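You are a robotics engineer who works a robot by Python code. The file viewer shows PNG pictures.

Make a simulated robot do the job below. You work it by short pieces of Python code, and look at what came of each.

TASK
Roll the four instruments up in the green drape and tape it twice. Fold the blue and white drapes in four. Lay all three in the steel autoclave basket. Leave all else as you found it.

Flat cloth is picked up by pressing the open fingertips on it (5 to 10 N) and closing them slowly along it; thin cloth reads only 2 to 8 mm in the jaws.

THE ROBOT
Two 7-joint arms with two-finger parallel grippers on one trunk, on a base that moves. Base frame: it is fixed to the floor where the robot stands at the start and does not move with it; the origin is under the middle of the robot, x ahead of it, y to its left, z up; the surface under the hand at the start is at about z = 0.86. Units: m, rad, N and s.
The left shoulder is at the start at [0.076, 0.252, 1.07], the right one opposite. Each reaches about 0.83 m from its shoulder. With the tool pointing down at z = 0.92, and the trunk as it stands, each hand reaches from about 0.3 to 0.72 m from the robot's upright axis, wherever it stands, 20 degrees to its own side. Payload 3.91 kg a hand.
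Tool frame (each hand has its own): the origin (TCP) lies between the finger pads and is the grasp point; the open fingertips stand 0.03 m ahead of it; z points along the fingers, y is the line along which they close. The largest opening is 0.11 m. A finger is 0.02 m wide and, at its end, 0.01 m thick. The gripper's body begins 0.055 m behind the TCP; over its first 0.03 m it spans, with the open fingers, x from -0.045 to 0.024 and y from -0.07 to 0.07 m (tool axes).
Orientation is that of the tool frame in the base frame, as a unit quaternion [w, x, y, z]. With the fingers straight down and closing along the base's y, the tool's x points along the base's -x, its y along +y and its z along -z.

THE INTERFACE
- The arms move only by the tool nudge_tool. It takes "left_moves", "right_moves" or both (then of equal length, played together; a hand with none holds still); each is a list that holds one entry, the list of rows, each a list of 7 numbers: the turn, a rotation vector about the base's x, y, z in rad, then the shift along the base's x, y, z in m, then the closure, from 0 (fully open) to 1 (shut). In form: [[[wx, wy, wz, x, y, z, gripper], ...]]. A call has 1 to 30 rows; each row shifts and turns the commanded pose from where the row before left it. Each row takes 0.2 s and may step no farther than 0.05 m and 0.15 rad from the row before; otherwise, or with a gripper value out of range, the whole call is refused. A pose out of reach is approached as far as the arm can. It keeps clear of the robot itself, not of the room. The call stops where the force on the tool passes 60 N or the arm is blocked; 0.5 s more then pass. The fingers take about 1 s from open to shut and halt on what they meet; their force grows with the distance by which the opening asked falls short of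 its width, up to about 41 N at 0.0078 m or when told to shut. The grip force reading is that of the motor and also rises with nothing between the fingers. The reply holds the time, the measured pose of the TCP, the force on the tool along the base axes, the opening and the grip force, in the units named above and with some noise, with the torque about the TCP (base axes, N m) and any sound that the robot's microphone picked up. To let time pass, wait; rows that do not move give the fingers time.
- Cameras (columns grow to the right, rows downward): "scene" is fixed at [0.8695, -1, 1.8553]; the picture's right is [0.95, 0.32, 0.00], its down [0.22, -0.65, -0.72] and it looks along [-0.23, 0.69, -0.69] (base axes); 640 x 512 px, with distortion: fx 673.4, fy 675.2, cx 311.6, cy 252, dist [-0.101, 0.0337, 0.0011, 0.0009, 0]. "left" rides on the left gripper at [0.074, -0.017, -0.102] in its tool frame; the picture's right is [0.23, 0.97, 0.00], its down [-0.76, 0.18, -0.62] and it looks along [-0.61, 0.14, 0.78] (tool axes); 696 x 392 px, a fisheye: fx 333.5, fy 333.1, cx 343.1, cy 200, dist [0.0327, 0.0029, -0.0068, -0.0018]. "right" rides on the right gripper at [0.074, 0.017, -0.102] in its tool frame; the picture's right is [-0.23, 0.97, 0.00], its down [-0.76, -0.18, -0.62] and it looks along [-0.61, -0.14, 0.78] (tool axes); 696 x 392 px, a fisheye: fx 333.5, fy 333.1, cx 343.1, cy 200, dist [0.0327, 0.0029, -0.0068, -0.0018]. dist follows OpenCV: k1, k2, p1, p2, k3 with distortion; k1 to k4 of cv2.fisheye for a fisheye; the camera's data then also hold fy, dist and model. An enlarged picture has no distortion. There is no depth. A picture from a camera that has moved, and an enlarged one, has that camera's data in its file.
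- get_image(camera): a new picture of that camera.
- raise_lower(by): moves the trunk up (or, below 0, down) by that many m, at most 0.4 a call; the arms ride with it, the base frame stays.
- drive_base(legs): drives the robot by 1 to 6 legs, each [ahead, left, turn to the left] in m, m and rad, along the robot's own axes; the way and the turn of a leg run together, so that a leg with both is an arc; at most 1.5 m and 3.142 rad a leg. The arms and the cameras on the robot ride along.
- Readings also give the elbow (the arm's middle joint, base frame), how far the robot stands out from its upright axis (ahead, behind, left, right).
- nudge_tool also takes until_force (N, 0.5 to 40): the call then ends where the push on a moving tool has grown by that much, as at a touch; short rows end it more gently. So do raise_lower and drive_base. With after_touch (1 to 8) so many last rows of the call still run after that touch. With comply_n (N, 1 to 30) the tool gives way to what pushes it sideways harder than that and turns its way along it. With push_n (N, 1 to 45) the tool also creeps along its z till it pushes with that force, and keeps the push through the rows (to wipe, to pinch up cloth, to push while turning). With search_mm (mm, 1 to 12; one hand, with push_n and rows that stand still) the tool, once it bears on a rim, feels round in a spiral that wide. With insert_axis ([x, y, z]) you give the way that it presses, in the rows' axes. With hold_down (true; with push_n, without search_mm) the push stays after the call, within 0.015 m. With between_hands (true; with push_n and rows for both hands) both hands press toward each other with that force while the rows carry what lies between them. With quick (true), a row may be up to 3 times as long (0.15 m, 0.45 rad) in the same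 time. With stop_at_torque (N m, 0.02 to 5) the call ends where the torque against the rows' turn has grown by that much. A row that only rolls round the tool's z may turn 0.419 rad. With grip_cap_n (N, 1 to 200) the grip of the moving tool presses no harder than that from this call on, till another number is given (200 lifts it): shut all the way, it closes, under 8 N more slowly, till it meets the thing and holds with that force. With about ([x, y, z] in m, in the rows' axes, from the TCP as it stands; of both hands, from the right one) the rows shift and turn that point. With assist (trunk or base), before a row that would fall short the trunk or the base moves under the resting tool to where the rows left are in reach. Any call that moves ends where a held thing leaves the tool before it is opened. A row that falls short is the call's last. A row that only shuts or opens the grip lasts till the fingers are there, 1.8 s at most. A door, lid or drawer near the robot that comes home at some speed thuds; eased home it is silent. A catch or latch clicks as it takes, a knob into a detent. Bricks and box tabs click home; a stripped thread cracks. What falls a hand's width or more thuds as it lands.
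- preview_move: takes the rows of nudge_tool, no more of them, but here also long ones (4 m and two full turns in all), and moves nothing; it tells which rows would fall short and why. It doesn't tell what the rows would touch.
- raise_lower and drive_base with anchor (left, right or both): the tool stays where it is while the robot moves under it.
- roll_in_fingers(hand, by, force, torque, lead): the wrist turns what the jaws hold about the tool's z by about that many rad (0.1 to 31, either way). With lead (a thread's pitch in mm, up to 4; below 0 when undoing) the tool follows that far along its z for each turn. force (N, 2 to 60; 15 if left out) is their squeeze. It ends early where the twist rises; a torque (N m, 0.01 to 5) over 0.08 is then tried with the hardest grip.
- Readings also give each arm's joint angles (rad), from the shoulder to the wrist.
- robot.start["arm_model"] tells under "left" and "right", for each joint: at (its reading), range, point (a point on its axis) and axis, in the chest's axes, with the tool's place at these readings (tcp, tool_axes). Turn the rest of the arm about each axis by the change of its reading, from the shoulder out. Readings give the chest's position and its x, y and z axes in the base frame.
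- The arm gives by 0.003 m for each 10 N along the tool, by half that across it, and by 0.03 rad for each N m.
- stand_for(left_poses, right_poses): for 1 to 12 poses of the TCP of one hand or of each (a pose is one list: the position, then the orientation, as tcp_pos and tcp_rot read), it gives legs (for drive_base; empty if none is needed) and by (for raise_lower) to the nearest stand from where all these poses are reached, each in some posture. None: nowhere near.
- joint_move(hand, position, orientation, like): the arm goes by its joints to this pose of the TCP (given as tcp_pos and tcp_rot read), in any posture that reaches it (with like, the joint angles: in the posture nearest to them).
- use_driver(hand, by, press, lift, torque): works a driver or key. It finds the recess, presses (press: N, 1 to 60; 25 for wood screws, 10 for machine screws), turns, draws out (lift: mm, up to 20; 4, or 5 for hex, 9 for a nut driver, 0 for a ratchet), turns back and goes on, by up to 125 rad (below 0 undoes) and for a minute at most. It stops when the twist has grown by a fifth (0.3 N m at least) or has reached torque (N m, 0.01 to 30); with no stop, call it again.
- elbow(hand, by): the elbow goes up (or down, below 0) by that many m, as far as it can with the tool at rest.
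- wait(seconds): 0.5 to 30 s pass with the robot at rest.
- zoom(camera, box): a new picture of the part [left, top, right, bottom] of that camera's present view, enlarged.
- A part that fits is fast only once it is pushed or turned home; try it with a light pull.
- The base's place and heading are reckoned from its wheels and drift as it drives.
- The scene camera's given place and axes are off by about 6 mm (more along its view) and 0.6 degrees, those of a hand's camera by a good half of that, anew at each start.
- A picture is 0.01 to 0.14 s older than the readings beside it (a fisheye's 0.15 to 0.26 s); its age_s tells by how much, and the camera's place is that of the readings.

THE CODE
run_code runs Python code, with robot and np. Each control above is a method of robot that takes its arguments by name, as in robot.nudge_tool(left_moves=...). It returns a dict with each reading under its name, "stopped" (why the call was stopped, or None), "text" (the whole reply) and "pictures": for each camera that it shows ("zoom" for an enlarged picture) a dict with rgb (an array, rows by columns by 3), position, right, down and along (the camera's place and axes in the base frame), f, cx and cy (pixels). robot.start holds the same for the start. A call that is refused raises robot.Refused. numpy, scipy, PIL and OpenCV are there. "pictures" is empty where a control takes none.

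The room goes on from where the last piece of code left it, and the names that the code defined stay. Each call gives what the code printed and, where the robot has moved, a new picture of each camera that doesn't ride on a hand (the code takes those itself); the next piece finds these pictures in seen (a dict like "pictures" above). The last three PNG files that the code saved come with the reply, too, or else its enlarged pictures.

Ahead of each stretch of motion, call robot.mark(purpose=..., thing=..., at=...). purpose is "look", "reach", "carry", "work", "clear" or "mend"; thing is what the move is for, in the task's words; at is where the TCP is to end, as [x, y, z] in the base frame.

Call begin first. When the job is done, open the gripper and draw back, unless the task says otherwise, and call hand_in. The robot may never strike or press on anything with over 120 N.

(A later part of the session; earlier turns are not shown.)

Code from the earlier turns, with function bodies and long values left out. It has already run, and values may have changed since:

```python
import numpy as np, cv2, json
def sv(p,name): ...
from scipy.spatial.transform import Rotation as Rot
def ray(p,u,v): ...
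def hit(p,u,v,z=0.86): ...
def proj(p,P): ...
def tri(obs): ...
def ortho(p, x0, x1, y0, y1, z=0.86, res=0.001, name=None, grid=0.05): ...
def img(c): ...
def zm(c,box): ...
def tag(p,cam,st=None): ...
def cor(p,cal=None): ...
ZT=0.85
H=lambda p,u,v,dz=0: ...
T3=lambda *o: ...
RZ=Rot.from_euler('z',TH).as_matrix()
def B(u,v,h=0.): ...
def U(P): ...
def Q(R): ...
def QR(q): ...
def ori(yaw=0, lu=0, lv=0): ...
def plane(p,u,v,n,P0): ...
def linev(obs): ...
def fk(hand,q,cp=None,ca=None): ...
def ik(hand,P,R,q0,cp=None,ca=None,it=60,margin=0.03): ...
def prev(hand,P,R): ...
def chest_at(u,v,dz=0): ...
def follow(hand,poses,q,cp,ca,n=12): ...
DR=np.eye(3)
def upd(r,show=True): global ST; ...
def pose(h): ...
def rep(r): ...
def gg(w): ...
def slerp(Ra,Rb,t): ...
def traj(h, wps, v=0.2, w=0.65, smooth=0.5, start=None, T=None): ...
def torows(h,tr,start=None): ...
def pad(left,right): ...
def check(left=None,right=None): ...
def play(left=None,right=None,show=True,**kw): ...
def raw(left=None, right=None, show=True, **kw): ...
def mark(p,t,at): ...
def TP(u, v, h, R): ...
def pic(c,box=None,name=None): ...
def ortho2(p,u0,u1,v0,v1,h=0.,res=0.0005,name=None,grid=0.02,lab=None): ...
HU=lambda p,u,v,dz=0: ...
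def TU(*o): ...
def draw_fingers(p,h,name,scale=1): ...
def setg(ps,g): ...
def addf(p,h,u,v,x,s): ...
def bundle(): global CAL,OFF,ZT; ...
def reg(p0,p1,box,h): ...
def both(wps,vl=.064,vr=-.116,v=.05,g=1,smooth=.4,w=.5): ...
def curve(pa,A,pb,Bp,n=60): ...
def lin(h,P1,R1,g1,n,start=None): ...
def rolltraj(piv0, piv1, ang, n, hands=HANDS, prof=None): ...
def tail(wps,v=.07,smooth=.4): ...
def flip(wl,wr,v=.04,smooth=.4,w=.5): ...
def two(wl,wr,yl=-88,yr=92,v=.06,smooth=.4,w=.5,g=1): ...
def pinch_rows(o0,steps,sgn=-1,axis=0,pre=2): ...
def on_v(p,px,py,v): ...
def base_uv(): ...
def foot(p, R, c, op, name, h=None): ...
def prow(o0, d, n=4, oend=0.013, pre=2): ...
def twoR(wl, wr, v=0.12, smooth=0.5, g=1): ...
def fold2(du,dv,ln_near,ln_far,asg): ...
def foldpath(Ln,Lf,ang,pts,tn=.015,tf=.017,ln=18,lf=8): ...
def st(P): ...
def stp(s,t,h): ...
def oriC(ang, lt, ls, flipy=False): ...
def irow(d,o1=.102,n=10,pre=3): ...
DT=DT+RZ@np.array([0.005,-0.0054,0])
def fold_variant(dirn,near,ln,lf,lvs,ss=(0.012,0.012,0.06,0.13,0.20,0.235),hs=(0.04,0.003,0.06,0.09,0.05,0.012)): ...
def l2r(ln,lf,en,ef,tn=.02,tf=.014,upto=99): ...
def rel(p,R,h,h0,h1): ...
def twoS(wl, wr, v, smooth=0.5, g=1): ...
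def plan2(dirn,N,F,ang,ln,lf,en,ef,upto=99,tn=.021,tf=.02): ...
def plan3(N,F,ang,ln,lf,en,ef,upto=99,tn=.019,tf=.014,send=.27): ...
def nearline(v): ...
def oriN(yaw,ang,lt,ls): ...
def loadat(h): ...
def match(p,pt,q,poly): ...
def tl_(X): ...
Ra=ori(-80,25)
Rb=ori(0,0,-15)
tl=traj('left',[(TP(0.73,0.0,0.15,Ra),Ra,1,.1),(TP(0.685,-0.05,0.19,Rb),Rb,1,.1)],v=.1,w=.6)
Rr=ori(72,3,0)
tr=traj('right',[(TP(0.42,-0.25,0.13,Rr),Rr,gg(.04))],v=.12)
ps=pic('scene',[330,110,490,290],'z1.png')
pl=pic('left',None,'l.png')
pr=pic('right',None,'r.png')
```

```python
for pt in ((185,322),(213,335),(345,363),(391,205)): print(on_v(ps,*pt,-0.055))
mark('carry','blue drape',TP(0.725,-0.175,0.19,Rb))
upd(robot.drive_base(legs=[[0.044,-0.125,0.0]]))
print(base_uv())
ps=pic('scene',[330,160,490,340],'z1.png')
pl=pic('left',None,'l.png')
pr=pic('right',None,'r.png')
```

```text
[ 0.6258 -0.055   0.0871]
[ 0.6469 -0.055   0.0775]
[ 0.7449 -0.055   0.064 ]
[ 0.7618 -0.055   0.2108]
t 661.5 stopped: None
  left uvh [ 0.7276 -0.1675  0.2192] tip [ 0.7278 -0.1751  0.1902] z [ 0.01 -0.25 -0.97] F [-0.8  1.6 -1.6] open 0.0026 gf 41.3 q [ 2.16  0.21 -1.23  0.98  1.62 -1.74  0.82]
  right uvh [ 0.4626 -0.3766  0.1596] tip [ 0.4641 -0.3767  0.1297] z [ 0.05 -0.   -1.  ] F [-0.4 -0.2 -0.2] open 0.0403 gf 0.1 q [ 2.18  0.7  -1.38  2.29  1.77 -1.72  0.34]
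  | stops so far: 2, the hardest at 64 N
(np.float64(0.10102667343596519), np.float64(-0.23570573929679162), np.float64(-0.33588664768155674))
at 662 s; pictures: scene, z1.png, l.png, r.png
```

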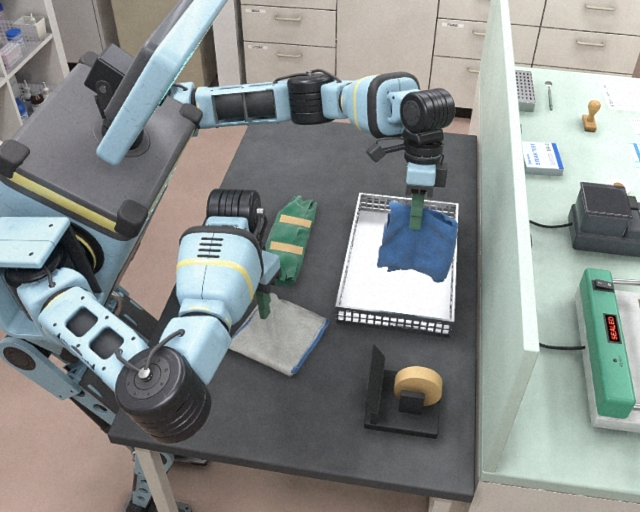

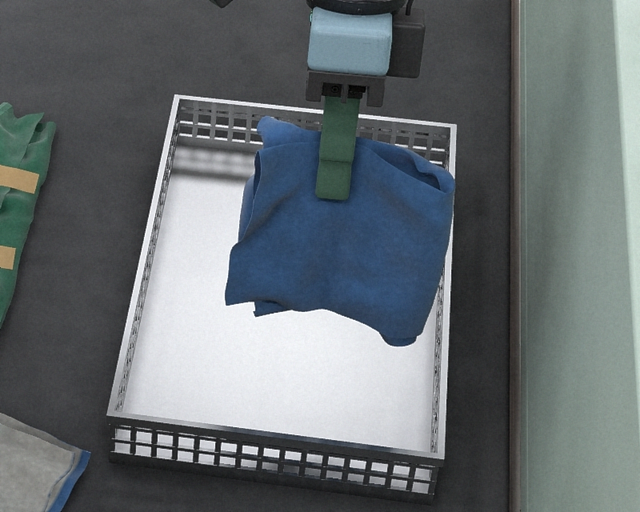

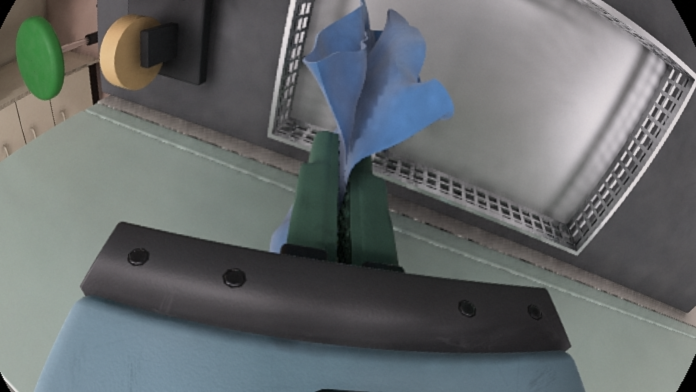

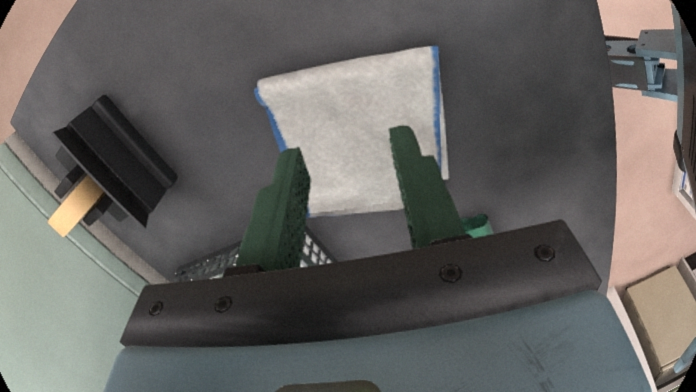

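```python
print(HU(pl,269,136,.05),HU(pl,577,254,.05))
print(on_v(ps,455,185,-0.18),on_v(ps,335,197,-0.183))
R1=ori(0,0,-22);R2=ori(0,0,-35);R3=ori(0,0,-38)
u=0.725
tl=traj('left',[(TP(u,-0.178,0.135,R1),R1,1,.08),(TP(u,-0.16,0.108,R1),R1,1,.06),(TP(u,-0.10,0.085,R2),R2,1,.06),(TP(u,-0.03,0.052,R3),R3,1,.06)],v=.06)
t=check(tl);print(t)
if t.startswith('every'):
    mark('carry','blue drape',TP(u,0.04,0.014,ori(0,0,-28)))
    play(tl)
    ps=pic('scene',[330,160,490,340],'z1.png')
    pl=pic('left',None,'l.png')
    zl=pic('left',[170,0,470,200],'z2.png')
```

```text
[ 0.8168 -0.2678  0.05  ] [0.8199 0.0788 0.05  ]
[ 0.8062 -0.18    0.2133] [ 0.7331 -0.183   0.1955]
every row is in reach
t 666.8 stopped: None
  left uvh [ 0.725  -0.0115  0.0756] tip [ 0.725  -0.0299  0.0519] z [ 0.   -0.61 -0.79] F [-1.1  3.4 -1.6] open 0.0026 gf 41.1 q [ 1.71  0.66 -1.01  1.18  1.78 -1.48  0.44]
  right uvh [ 0.4626 -0.3765  0.1597] tip [ 0.4641 -0.3766  0.1298] z [ 0.05 -0.   -1.  ] F [-0.3 -0.2 -0.3] open 0.0403 gf 0.1 q [ 2.18  0.7  -1.38  2.29  1.77 -1.72  0.34]
  | left joints allow a turn about the tool's z of: [3.316, -2.618]
  | stops so far: 2, the hardest at 64 N
at 667 s; pictures: scene, z1.png, l.png, z2.png
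```

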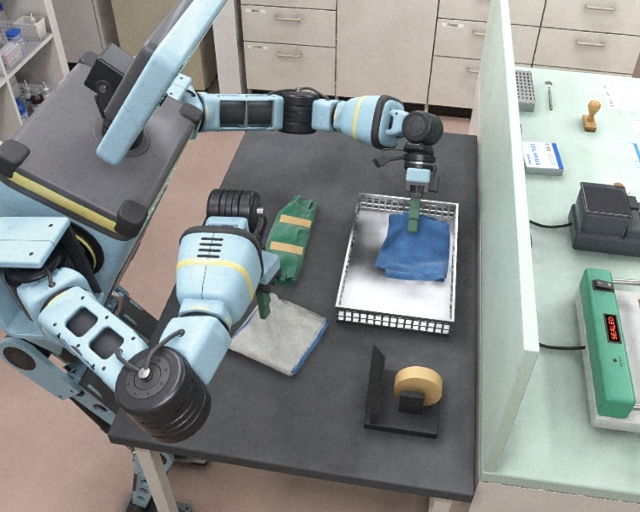

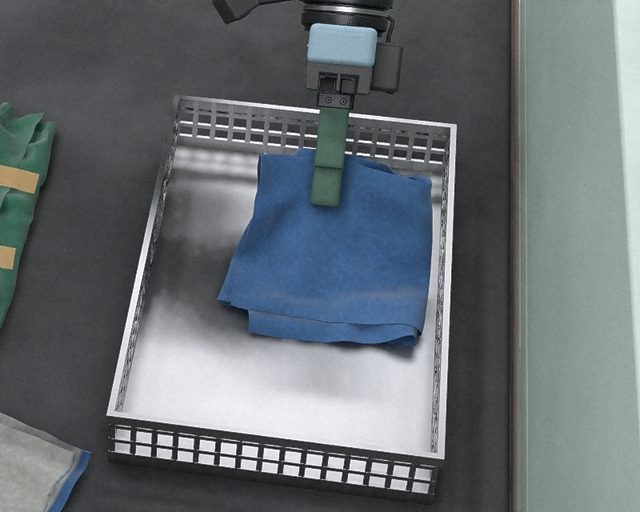

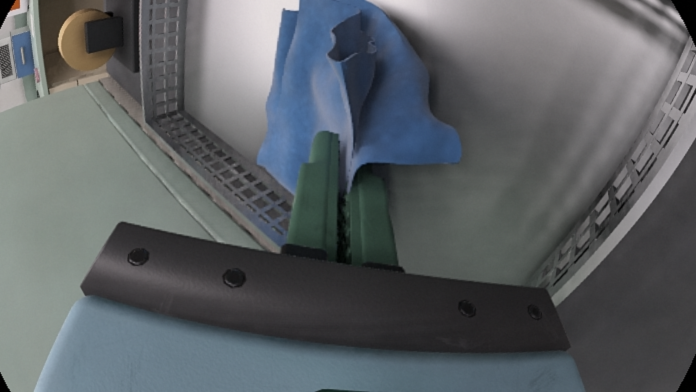

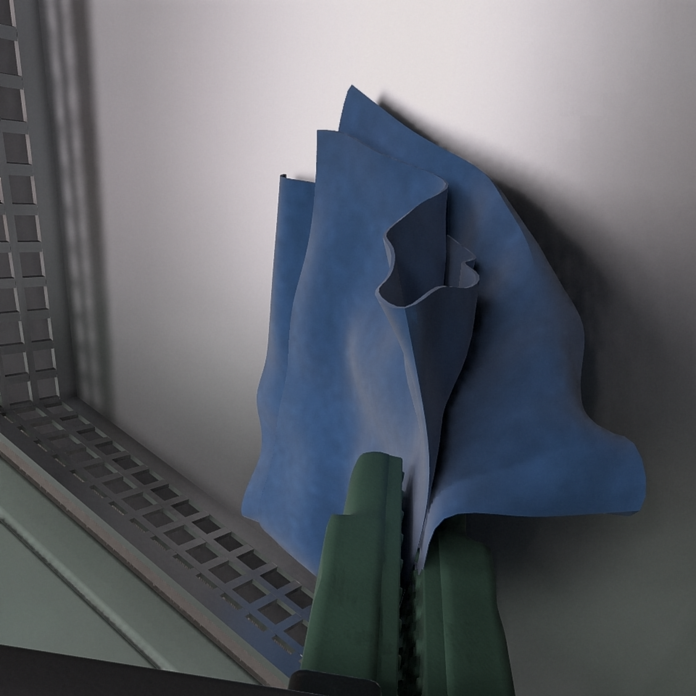

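```python
DT=DT+RZ@np.array([0.005,0.006,0])
R3=ori(0,0,-33);R4=ori(0,0,-29)
u=0.730
tl=traj('left',[(TP(u,0.012,0.028,R3),R3,1,.05),(TP(u,0.036,0.014,R4),R4,1,.035)],v=.05)
t=check(tl);print(t)
if t.startswith('every'):
    mark('carry','blue drape',tl[-1][0])
    play(tl)
    ps=pic('scene',[350,170,470,290],'z1.png')
    pl=pic('left',None,'l.png')
```

```text
every row is in reach
t 669.6 stopped: None
  left uvh [0.7297 0.0498 0.0423] tip [0.7297 0.0349 0.0163] z [-0.   -0.5  -0.87] F [-1.   1.9  3.5] open 0.0026 gf 41.2 q [ 1.72  0.71 -1.09  1.13  1.72 -1.5   0.35]
  right uvh [ 0.4672 -0.3707  0.1598] tip [ 0.4687 -0.3708  0.1299] z [ 0.05 -0.   -1.  ] F [-0.2 -0.2 -0.3] open 0.0403 gf 0.1 q [ 2.19  0.7  -1.38  2.29  1.77 -1.72  0.34]
  | left joints allow a turn about the tool's z of: [3.316, -2.618]
  | stops so far: 2, the hardest at 64 N
at 670 s; pictures: scene, z1.png, l.png
```

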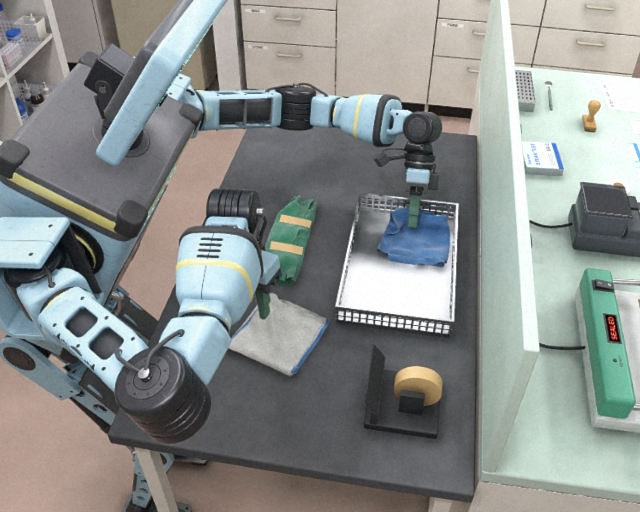

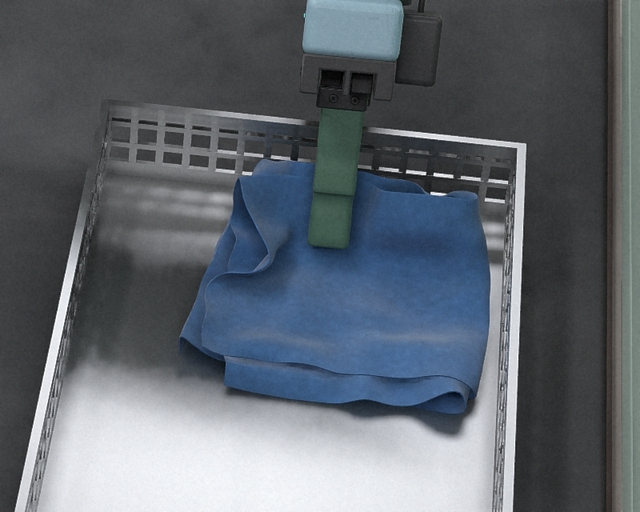

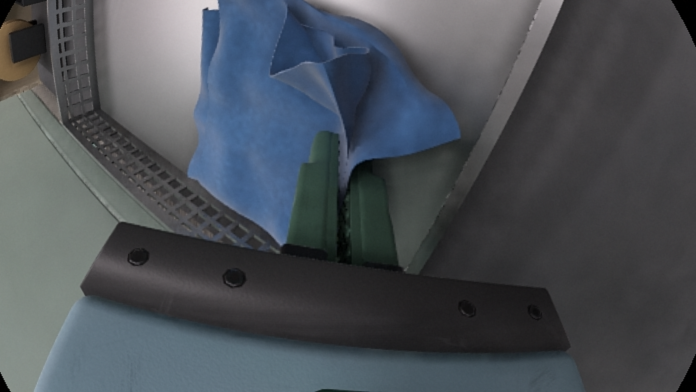

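```python
P,R=pose('left')
yv=R[:,1]*np.sign(R[2,1])   # closing axis, pointing up (toward the upper finger)
P1=P+yv*0.012+np.array([0,0,0.002])
P2=P1-R[:,2]*0.04+RZ@np.array([0,0.006,0])
P3=P2+np.array([0,0,0.06])
tl=traj('left',[(P1,R,gg(.024)),(P2,R,gg(.024),.04),(P3,R,gg(.03),.09)],v=.05,smooth=.3)
print(check(tl),U(P1+R[:,2]*.03),U(P2+R[:,2]*.03))
mark('clear','blue drape',P3)
play(tl)
ps=pic('scene',[350,170,470,290],'z1.png')
pl=pic('left',None,'l.png')
```

```text
every row is in reach [0.7297 0.0245 0.0243] [0.7297 0.0504 0.059 ]
t 672.4 stopped: None
  left uvh [0.73   0.0654 0.1423] tip [0.7299 0.0507 0.1162] z [-0.   -0.49 -0.87] F [-1.1  2.8 -1.3] open 0.0306 gf 0.1 q [ 1.9   0.72 -1.06  1.11  1.76 -1.67  0.42]
  right uvh [ 0.4676 -0.3706  0.1597] tip [ 0.4691 -0.3707  0.1298] z [ 0.05 -0.   -1.  ] F [-0.5 -0.1 -0.3] open 0.0403 gf 0.1 q [ 2.18  0.7  -1.38  2.29  1.77 -1.72  0.34]
  | left joints allow a turn about the tool's z of: [3.316, -2.618]
  | stops so far: 2, the hardest at 64 N
at 672 s; pictures: scene, z1.png, l.png
```

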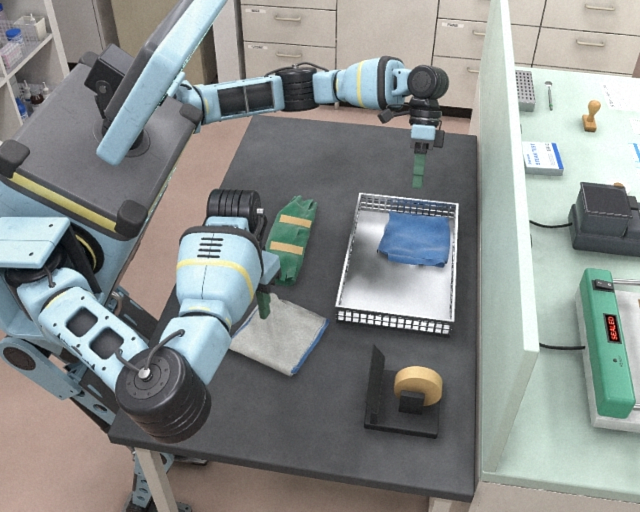

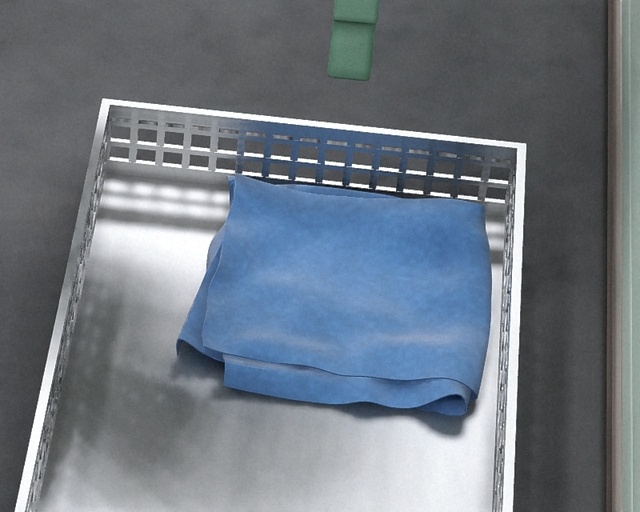

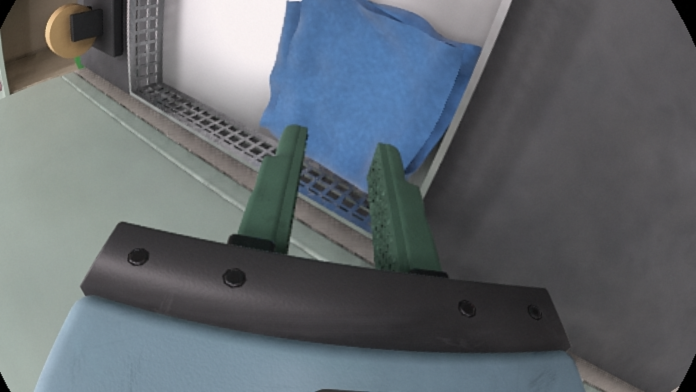

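```python
for pt in ((229,177),(485,204),(477,398),(465,414),(225,387),(203,345),(177,347)): print(pt,HU(ps,*pt,.018).round(3))
print('floor corner',TU((ps,468,412),(pl,262,124)), TU((ps,229,177),(pl,478,47)))
pr=pic('right',None,'r.png')
zr=pic('right',[230,20,480,240],'z1.png')
zs=pic('scene',[215,280,345,384],'z2.png')
for pt in ((437,46),(257,82),(310,216),(447,180)): print(pt,HU(pr,*pt,.005).round(3))
```

```text
(229, 177) [0.672 0.075 0.018]
(485, 204) [0.807 0.074 0.018]
(477, 398) [ 0.808 -0.075  0.018]
(465, 414) [ 0.802 -0.087  0.018]
(225, 387) [ 0.685 -0.087  0.018]
(203, 345) [ 0.671 -0.059  0.018]
(177, 347) [ 0.659 -0.062  0.018]
floor corner (array([ 0.8032, -0.0797,  0.012 ]), array([0.001, 0.001])) (array([0.6726, 0.0777, 0.0159]), array([0.0007, 0.0007]))
(437, 46) [ 0.403 -0.359  0.005]
(257, 82) [ 0.541 -0.404  0.005]
(310, 216) [ 0.586 -0.261  0.005]
(447, 180) [ 0.444 -0.236  0.005]
at 672 s; pictures: r.png, z1.png, z2.png
```

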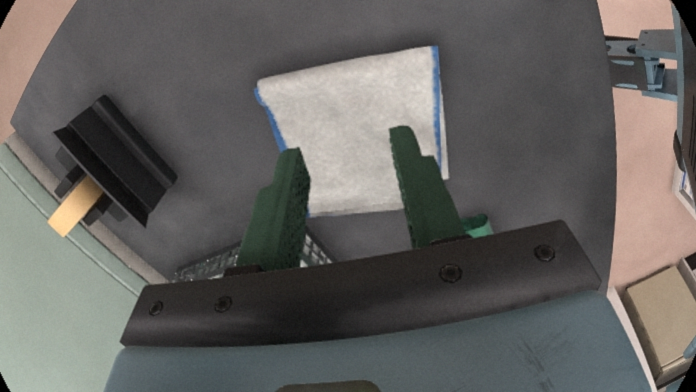

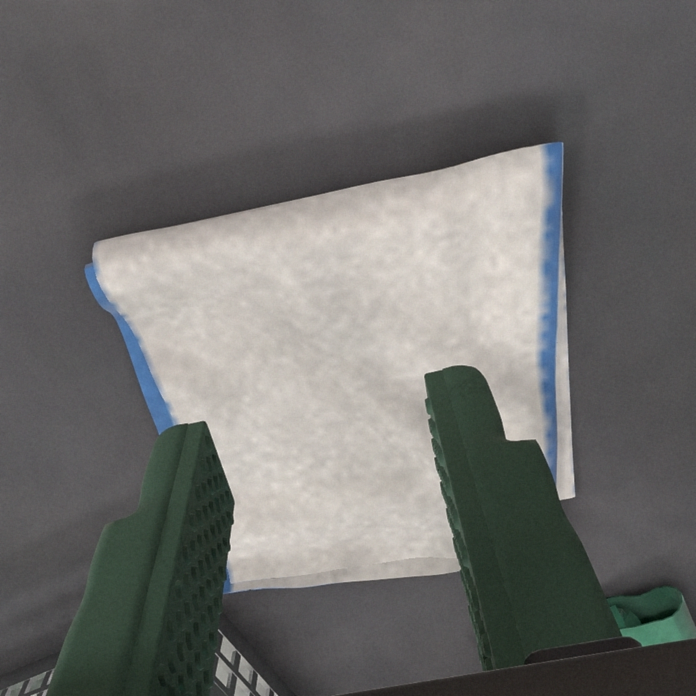

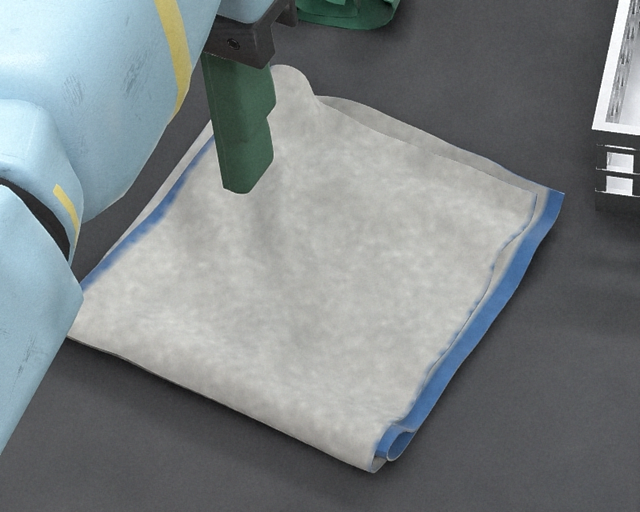

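```python
O=np.array([0.403,-0.359]); e1=np.array([0.951,-0.310]); e2=np.array([0.310,0.951])
def oriW(yaw,l1,l2,ang=-18):
    # as ori, but in the white drape's axes
    return RZ@Rot.from_euler('z',ang,degrees=True).as_matrix()@RZ.T@ori(yaw,l1,l2)
def P7(P,R):
    q=Rot.from_matrix(DR.T@R).as_quat(); return [float(x) for x in np.r_[DR.T@(P-DT),q[3],q[:3]]]
c=O+0.02*e2+0.005*e1
Rr=oriW(90,3,0); Rl=oriW(-90,50,0)
m=O+0.085*e2+0.04*e1; m0=m-0.07*e1
r=robot.stand_for(left_poses=[P7(TP(*m,0.05,Rl),Rl),P7(TP(*m0,0.08,Rl),Rl)],right_poses=[P7(TP(*c,0.0,Rr),Rr),P7(TP(*c,0.08,Rr),Rr)])
print(r['text'])
```

```text
legs: []
by: 0.1
at 672 s; pictures: scene
```

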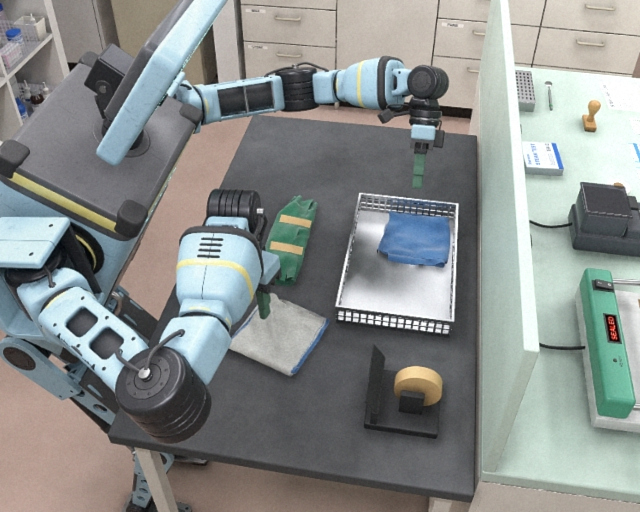

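```python
mark('reach','white drape',TP(*c,0.0,Rr))
upd(robot.drive_base(legs=[[-0.14,-0.02,0.0]]))
print(base_uv())
pr=pic('right',None,'r.png')
pl=pic('left',None,'l.png')
zs=pic('scene',[215,280,345,384],'z2.png')
```

```text
t 674.0 stopped: None
  left uvh [0.5872 0.048  0.143 ] tip [0.5871 0.0333 0.1169] z [-0.   -0.49 -0.87] F [-1.1  2.7 -1.3] open 0.0306 gf 0.1 q [ 1.9   0.72 -1.06  1.11  1.76 -1.67  0.41]
  right uvh [ 0.3268 -0.3894  0.1599] tip [ 0.3284 -0.3895  0.13  ] z [ 0.05 -0.   -1.  ] F [-0.3 -0.2 -0.2] open 0.0403 gf 0.0 q [ 2.19  0.7  -1.38  2.29  1.77 -1.72  0.34]
  | stops so far: 2, the hardest at 64 N
(np.float64(-0.03239548253433469), np.float64(-0.2482175392237025), np.float64(0.2370711474492655))
at 674 s; pictures: scene, r.png, l.png, z2.png
```

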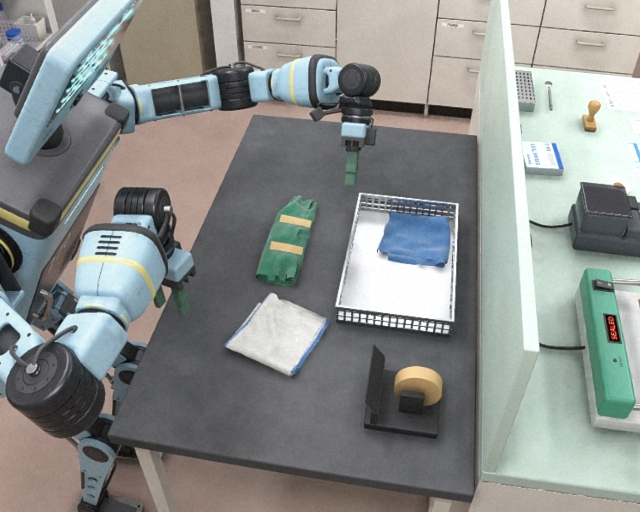

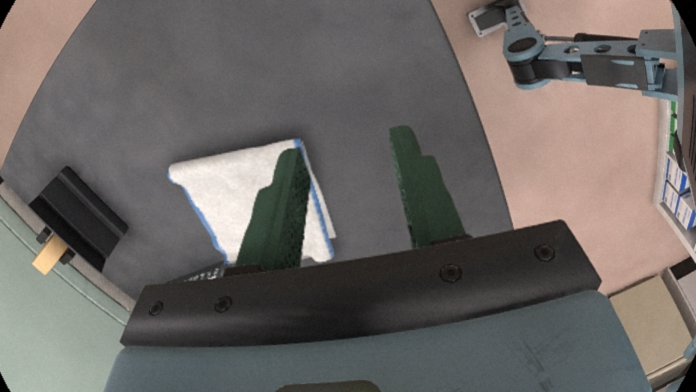

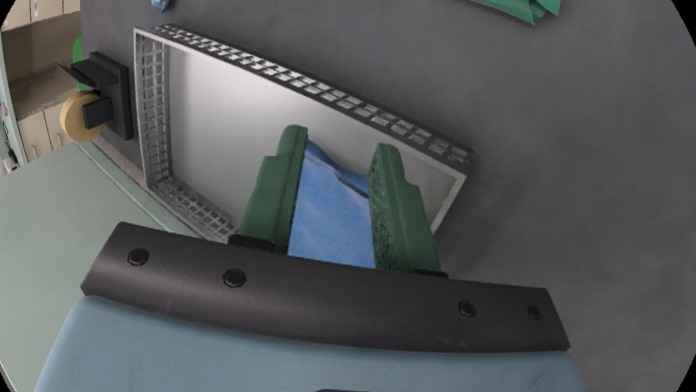

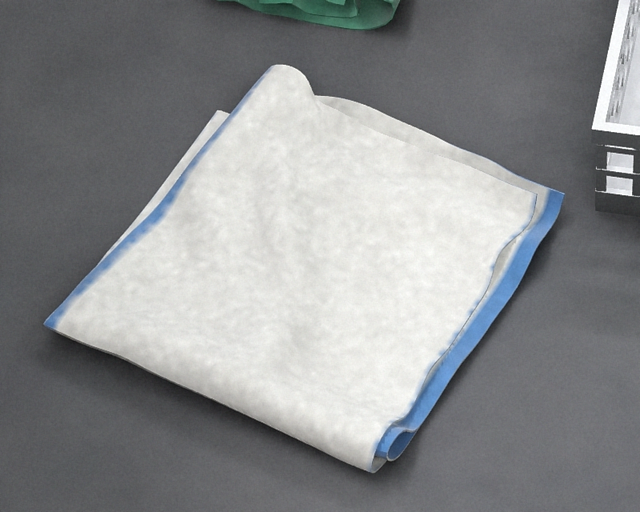

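```python
zr=pic('right',[150,120,350,280],'z1.png')
print('O right cam',HU(pr,299,139,.004),HU(pr,168,167,.008),HU(pr,334,237,.004))
for pt in ((43,324),(219,110),(275,66),(372,472),(565,193)): print(pt,HU(zs,*pt,.005).round(3))
print('left cam basket corners',HU(pl,134,30,.05),HU(pl,467,176,.05))
O=HU(pr,299,139,.004)[:2]
c=O+0.02*e2+0.005*e1
Rr=oriW(90,3,0); Rl=oriW(-90,48,0)
tr=traj('right',[(TP(*c,0.028,Rr),Rr,gg(.036))],v=.1)
tl=traj('left',[(TP(0.42,-0.17,0.10,Rl),Rl,gg(.05))],v=.14,w=.7)
print(check(tl,tr),len(tl),len(tr))
```

```text
O right cam [ 0.4021 -0.3598  0.004 ] [ 0.5366 -0.4073  0.008 ] [ 0.4405 -0.2395  0.004 ]
(43, 324) [ 0.401 -0.355  0.005]
(219, 110) [ 0.442 -0.236  0.005]
(275, 66) [ 0.459 -0.208  0.005]
(372, 472) [ 0.54  -0.402  0.005]
(565, 193) [ 0.588 -0.256  0.005]
left cam basket corners [ 0.5979 -0.2675  0.05  ] [0.5996 0.0881 0.05  ]
every row is in reach 19 10
at 674 s; pictures: scene, z1.png
```

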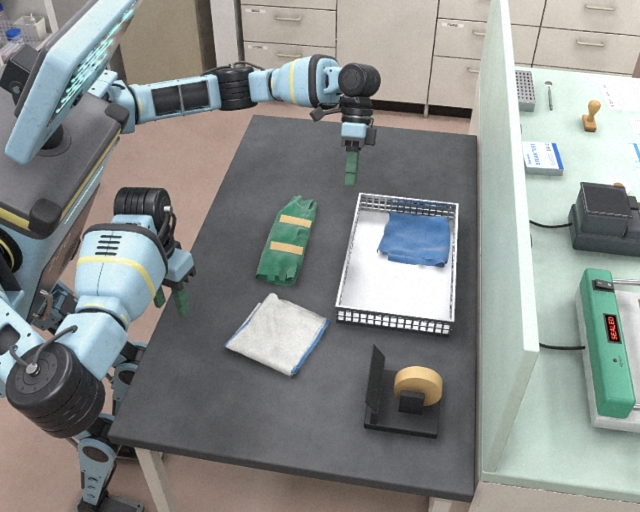

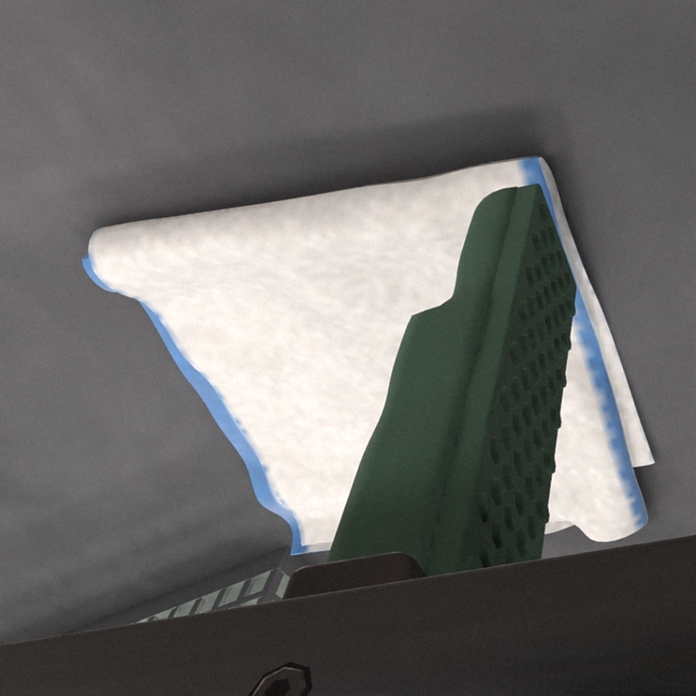

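```python
mark('reach','white drape',TP(*c,0.0,Rr))
play(tl,tr)
pr=pic('right',None,'r.png')
pl=pic('left',None,'l.png')
zr=pic('right',[230,60,480,260],None)
foot(zr,Rr,(*c,0.003),.036,'f.png')
```

```text
t 678.2 stopped: None
  left uvh [ 0.3997 -0.1625  0.1193] tip [ 0.421  -0.1695  0.0994] z [ 0.71 -0.23 -0.66] F [-1.2  3.  -0.6] open 0.0506 gf 0.0 q [ 1.92  0.66 -1.49  2.48  0.66 -1.57 -0.11]
  right uvh [ 0.4119 -0.3419  0.0581] tip [ 0.4134 -0.3424  0.0282] z [ 0.05 -0.01 -1.  ] F [-0.3 -0.3 -0.1] open 0.0372 gf 0.1 q [ 2.01  0.52 -1.54  1.97  1.48 -1.6   0.19]
  | left joints allow a turn about the tool's z of: [3.84, -4.189]
  | right joints allow a turn about the tool's z of: [2.793, -3.142]
  | stops so far: 2, the hardest at 64 N
at 678 s; pictures: scene, r.png, l.png, f.png
```

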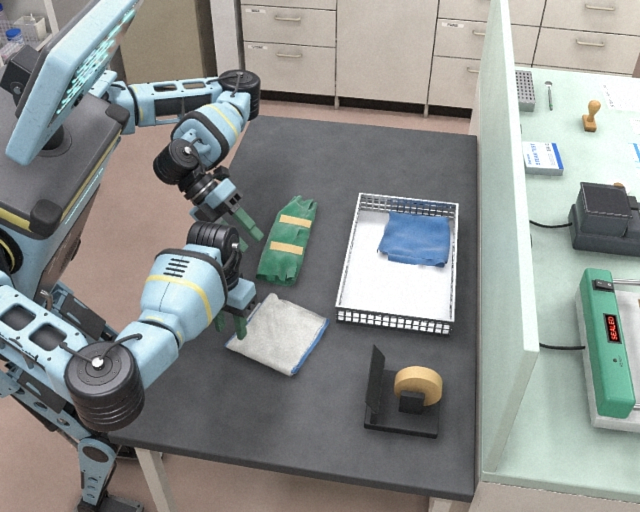

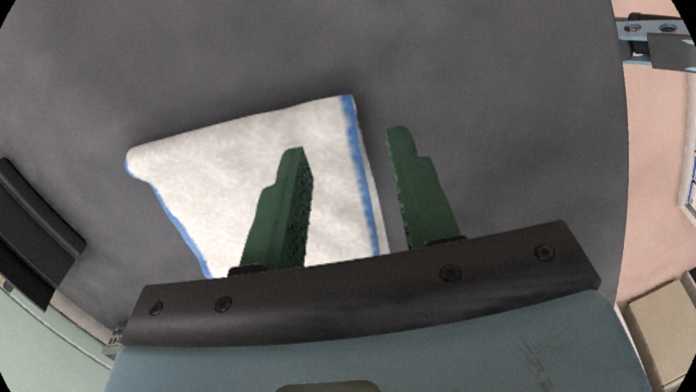

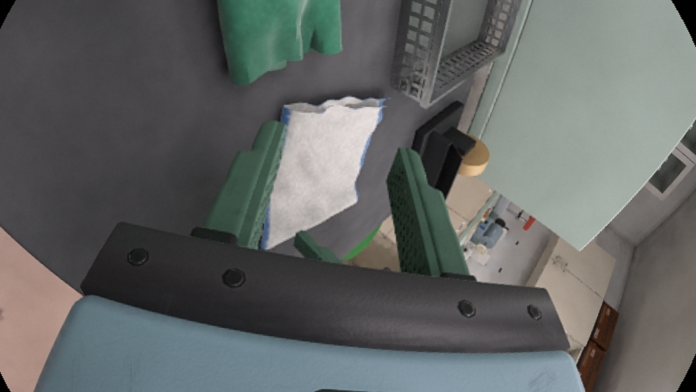

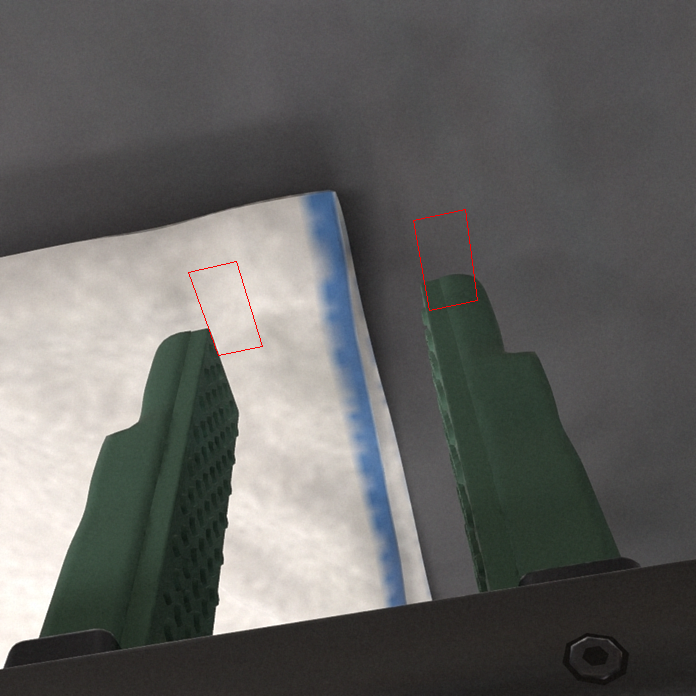

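```python
tr=traj('right',[(TP(*c,0.008,Rr),Rr,gg(.036))],v=.06,smooth=.2)
play(None,tr,show=False)
raw(None,[[0,0,0,0,0,-0.003,gg(.036)]]*4,until_force=4)
mark('work','white drape',TP(*(c+0.0165*e1),0.002,Rr))
raw(None,prow(.036,[*e1,0],n=4),push_n=7.5)
zr=pic('right',[230,60,480,260],'z1.png')
zl=pic('left',[220,80,420,280],'z2.png')
```

```text
t 680.4 stopped: stopped in row 4 (right hand): the force on the tool changed by as much as was asked; the commanded pose now lies on the row's line, as far along as the tool got
  left uvh [ 0.3997 -0.1625  0.1193] tip [ 0.421  -0.1695  0.0994] z [ 0.71 -0.23 -0.67] F [-1.4  2.8 -0.2] open 0.0506 gf 0.1 q [ 1.92  0.66 -1.49  2.48  0.66 -1.57 -0.11]
  right uvh [ 0.4117 -0.3419  0.0326] tip [ 0.4132 -0.3426  0.0027] z [ 0.05 -0.02 -1.  ] F [-0.5  0.2  0.2] open 0.0372 gf 0.1 q [ 1.97  0.52 -1.57  1.96  1.42 -1.57  0.19]
  | right joints allow a turn about the tool's z of: [2.967, -3.142]
  | stops so far: 2, the hardest at 64 N
  | stopped in row 4 (right hand): the force on the tool changed by as much as was asked; the commanded pose now lies on the row's line, as far along as the tool got
t 682.4 stopped: None
  left uvh [ 0.3995 -0.1624  0.1193] tip [ 0.4208 -0.1693  0.0994] z [ 0.71 -0.23 -0.67] F [-1.3  2.9 -0.5] open 0.0506 gf 0.1 q [ 1.92  0.66 -1.49  2.48  0.66 -1.57 -0.11]
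  right uvh [ 0.4274 -0.3459  0.0325] tip [ 0.4291 -0.3464  0.0026] z [ 0.06 -0.02 -1.  ] F [-1.8 -0.   6.8] open 0.0022 gf 41.1 q [ 1.97  0.52 -1.57  1.92  1.42 -1.56  0.13]
  | right joints allow a turn about the tool's z of: [2.967, -3.142]
  | stops so far: 2, the hardest at 64 N
at 683 s; pictures: scene, z1.png, z2.png
```

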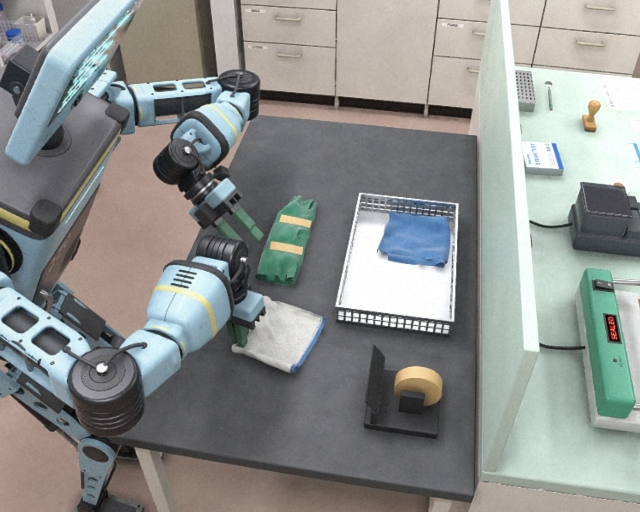

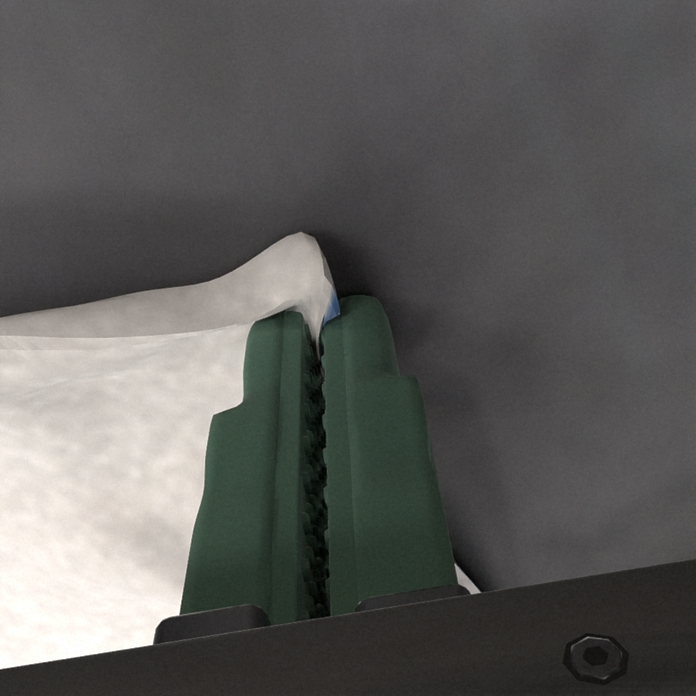

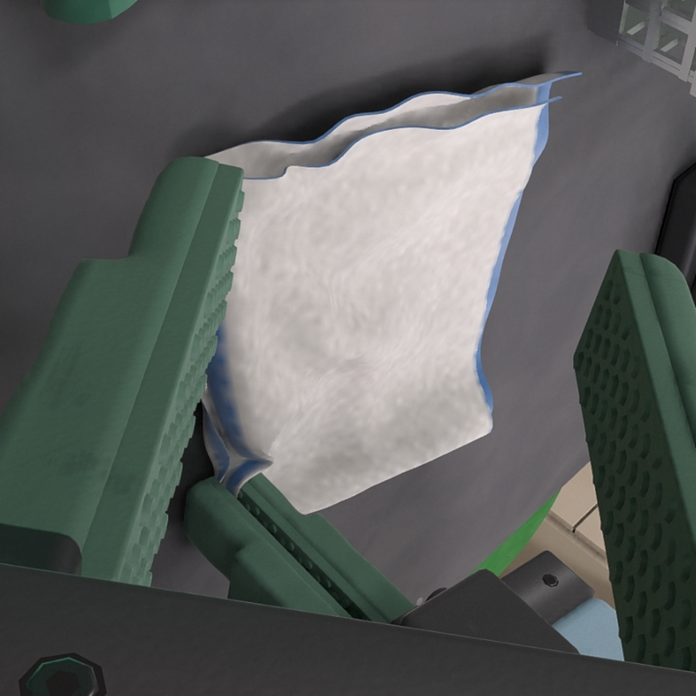

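```python
Rr2=oriW(90,12,14)
tr=traj('right',[(TP(0.437,-0.344,0.03,Rr),Rr,1),(TP(0.455,-0.340,0.085,Rr2),Rr2,1)],v=.05)
print(check(None,tr))
mark('work','white drape',tr[-1][0])
play(None,tr)
pr=pic('right',None,'r.png')
pl=pic('left',None,'l.png')
zs=pic('scene',[215,265,345,384],'z2.png')
```

```text
every row is in reach
t 685.1 stopped: None
  left uvh [ 0.3998 -0.1626  0.1193] tip [ 0.4211 -0.1696  0.0994] z [ 0.71 -0.23 -0.67] F [-1.3  2.8 -0.4] open 0.0506 gf 0.1 q [ 1.92  0.67 -1.49  2.48  0.66 -1.57 -0.11]
  right uvh [ 0.4476 -0.3464  0.1106] tip [ 0.4554 -0.3415  0.0821] z [ 0.26  0.17 -0.95] F [-0.3 -0.3 -0.6] open 0.0022 gf 41.0 q [ 2.03  0.64 -1.43  2.04  1.36 -1.48  0.12]
  | right joints allow a turn about the tool's z of: [2.967, -3.142]
  | stops so far: 2, the hardest at 64 N
at 685 s; pictures: scene, r.png, l.png, z2.png
```

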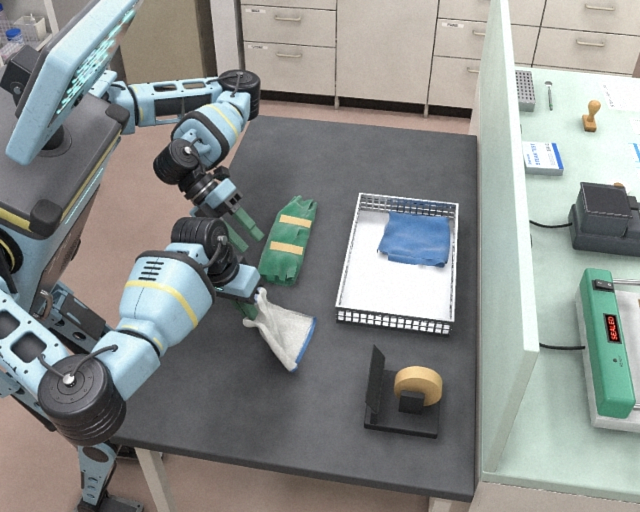

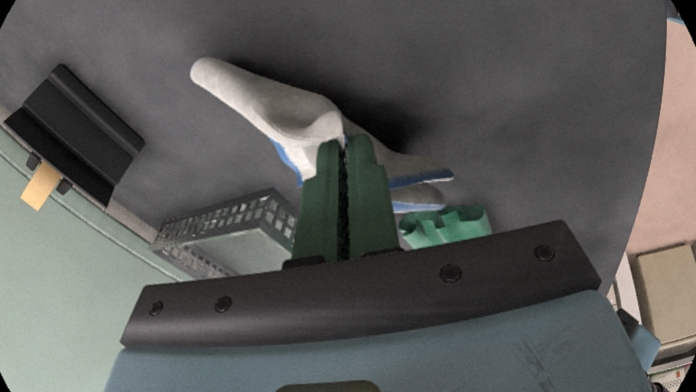

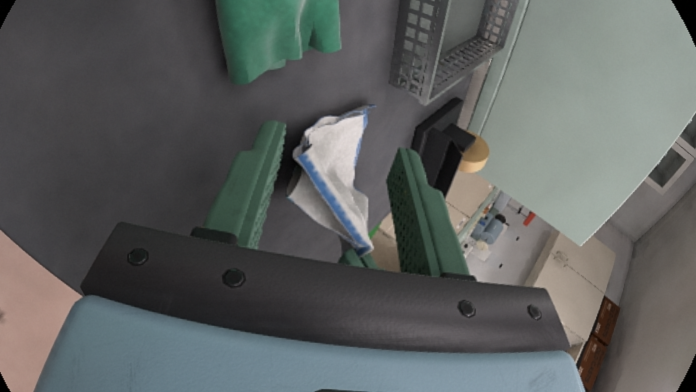

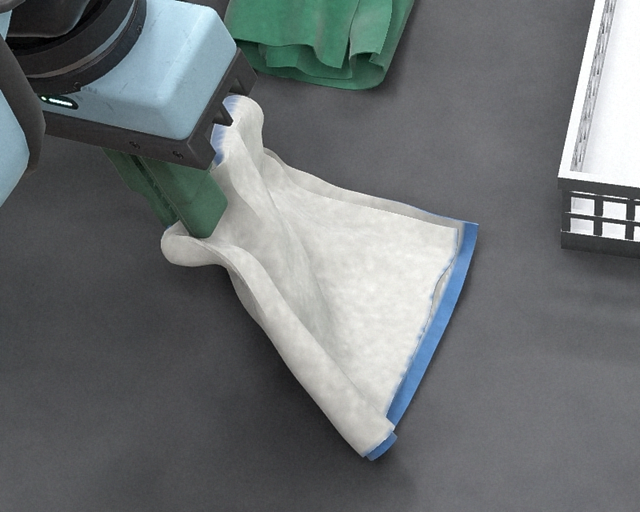

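```python
zl=pic('left',[250,90,420,270],'z1.png')
zr=pic('right',[290,90,490,250],'z2.png')
```

```text
at 685 s; pictures: z1.png, z2.png
```

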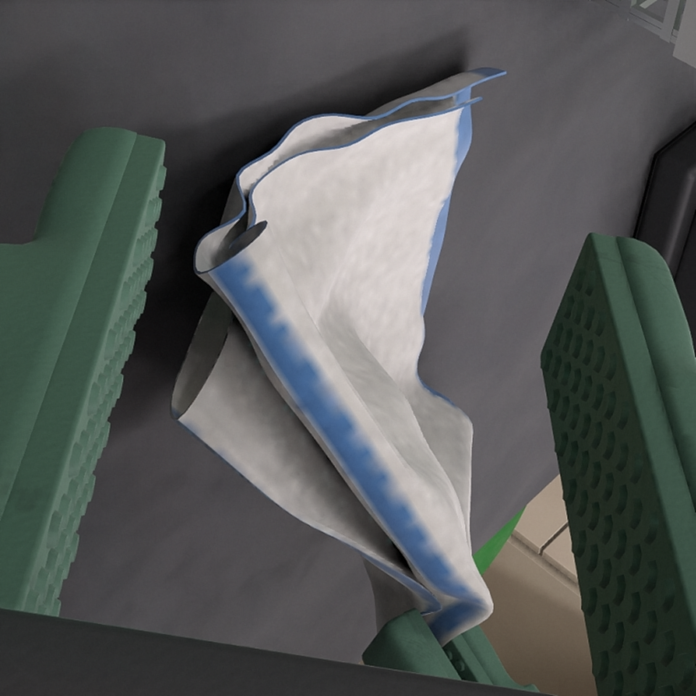

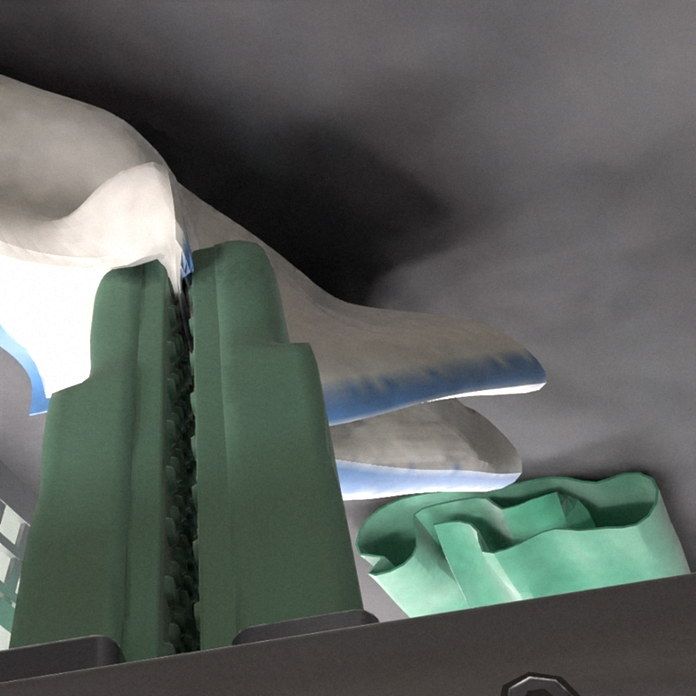

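```python
def W(p): 
    d=np.array(p[:2])-O; return np.array([d@e1,d@e2,p[2]]).round(4)
a,e=TU((zl,176,417),(zr,545,386)); print('lower end',a,W(a),e)
b,e=TU((zl,203,274),(zr,521,478)); print('upper end',b,W(b),e)
for pt in ((450,398),(390,410),(335,422)):
    x=match(zr,pt,zl,[(176,417),(240,472),(300,520),(370,560),(425,600)]); print('lower',W(x[0]),x[1:])
for pt in ((450,488),(390,494),(345,499)):
    x=match(zr,pt,zl,[(203,274),(250,335),(300,410),(380,530),(440,600)]); print('upper',W(x[0]),x[1:])
P,R=pose('right'); print('pinch',W(U(P+R[:,2]*.03)))
P,R=pose('left'); print('left tip',W(U(P+R[:,2]*.03)))
# hem side: where the layers come down to the table
for pt in ((262,152),(265,150),(250,210),(300,188),(460,226)):
    pass
for pt in ((250,197),(240,172),(310,118),(505,72),(232,318)):
    print(pt,W(HU(zl,*pt,.01)))
print(W(TU((zl,250,197),(zs,266,150))[0]),W(TU((zl,505,72),(zs,478,224))[0]),W(TU((zl,265,222),(zs,258,105))[0]))
```

```text
lower end [ 0.4281 -0.2598  0.0403] [-0.0063  0.1031  0.0403] [0. 0.]
upper end [ 0.4414 -0.2293  0.039 ] [-0.003   0.1363  0.039 ] [0.0008 0.0008]
lower [0.0118 0.083  0.0592] (np.float64(0.0), array([285., 508.]))
lower [0.0217 0.0746 0.0683] (np.float64(0.0), array([338., 542.]))
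lower [0.0299 0.068  0.0758] (np.float64(0.0001), array([379., 567.]))
upper [0.0124 0.1045 0.0641] (np.float64(0.0), array([323., 445.]))
upper [0.0221 0.0855 0.0783] (np.float64(0.0001), array([382., 533.]))
upper [0.0285 0.0756 0.0861] (np.float64(0.0), array([418., 574.]))
pinch [0.0451 0.034  0.0821]
left tip [-0.0409  0.1868  0.0994]
(250, 197) [0.0374 0.1267 0.01  ]
(240, 172) [0.0327 0.1341 0.01  ]
(310, 118) [0.0522 0.1433 0.01  ]
(505, 72) [0.1276 0.1424 0.01  ]
(232, 318) [0.0391 0.0926 0.01  ]
[0.0212 0.1341 0.0214] [0.1231 0.1438 0.0123] [0.0106 0.142  0.0377]
at 685 s; pictures: none, as the robot has not moved
```

```python
E=np.array([[e1[0],e2[0],0],[e1[1],e2[1],0],[0,0,1]]); E=Rot.from_euler('z',-18.05,degrees=True).as_matrix()
def fromW(w): return np.r_[O,0]+E@np.array(w,float)
def Rfrom(z,x):
    z=np.array(z,float); z/=np.linalg.norm(z); x=np.array(x,float); x-=z*(x@z); x/=np.linalg.norm(x)
    return RZ@E@np.c_[x,np.cross(z,x),z]
def cloud(P,R,op):
    bx=[((-.024,.024),(-.055,.055),(-.135,-.055)),((-.046,-.02),(-.025,.025),(-.12,-.065)),((-.04,.04),(-.04,.04),(-.22,-.135)),((.04,.095),(-.035,.035),(-.135,-.09))]
    for s in(1,-1): bx+= [((-.01,.01),tuple(sorted((s*op/2,s*(op/2+.011)))),(0,.03)),((-.011,.011),tuple(sorted((s*op/2,s*(op/2+.018)))),(-.055,0.005))]
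    pts=[np.stack(np.meshgrid(*[np.linspace(a,b,max(2,int((b-a)/.006)+1)) for a,b in q]),-1).reshape(-1,3) for q in bx]
    return P+np.concatenate(pts)@R.T
from scipy.spatial import cKDTree
def clear(a,b): return cKDTree(cloud(*a)).query(cloud(*b))[0].min()
Rg=Rfrom((0.77,0.0,-0.64),(-0.34,0.85,-0.40))
print((RZ@E).T@Rg, (RZ@E).T@pose('left')[1])
for b0 in (0.08,0.085,0.09):
    tip=fromW((0.040,b0,0.043))
    for back in (0,0.03,0.06):
        Pg=TP(*tip,Rg)-Rg[:,2]*back
        print(b0,back,round(clear((Pg,Rg,.05),(*pose('right'),.002)),4),'lowest',round(cloud(Pg,Rg,.05)[:,2].min()-ZT,4))
```

```text
[[-0.3359  0.5438  0.769 ]
 [ 0.8508  0.5255  0.    ]
 [-0.4041  0.6543 -0.6392]] [[ 0.0009  0.6658  0.7462]
 [ 1.      0.0001 -0.0013]
 [-0.0009  0.7462 -0.6658]]
0.08 0 0.0147 lowest 0.0154
0.08 0.03 0.0146 lowest 0.0346
0.08 0.06 0.0292 lowest 0.0538
0.085 0 0.0186 lowest 0.0154
0.085 0.03 0.0186 lowest 0.0346
0.085 0.06 0.0327 lowest 0.0538
0.09 0 0.0229 lowest 0.0154
0.09 0.03 0.0229 lowest 0.0346
0.09 0.06 0.0362 lowest 0.0538
at 685 s; pictures: none, as the robot has not moved
```

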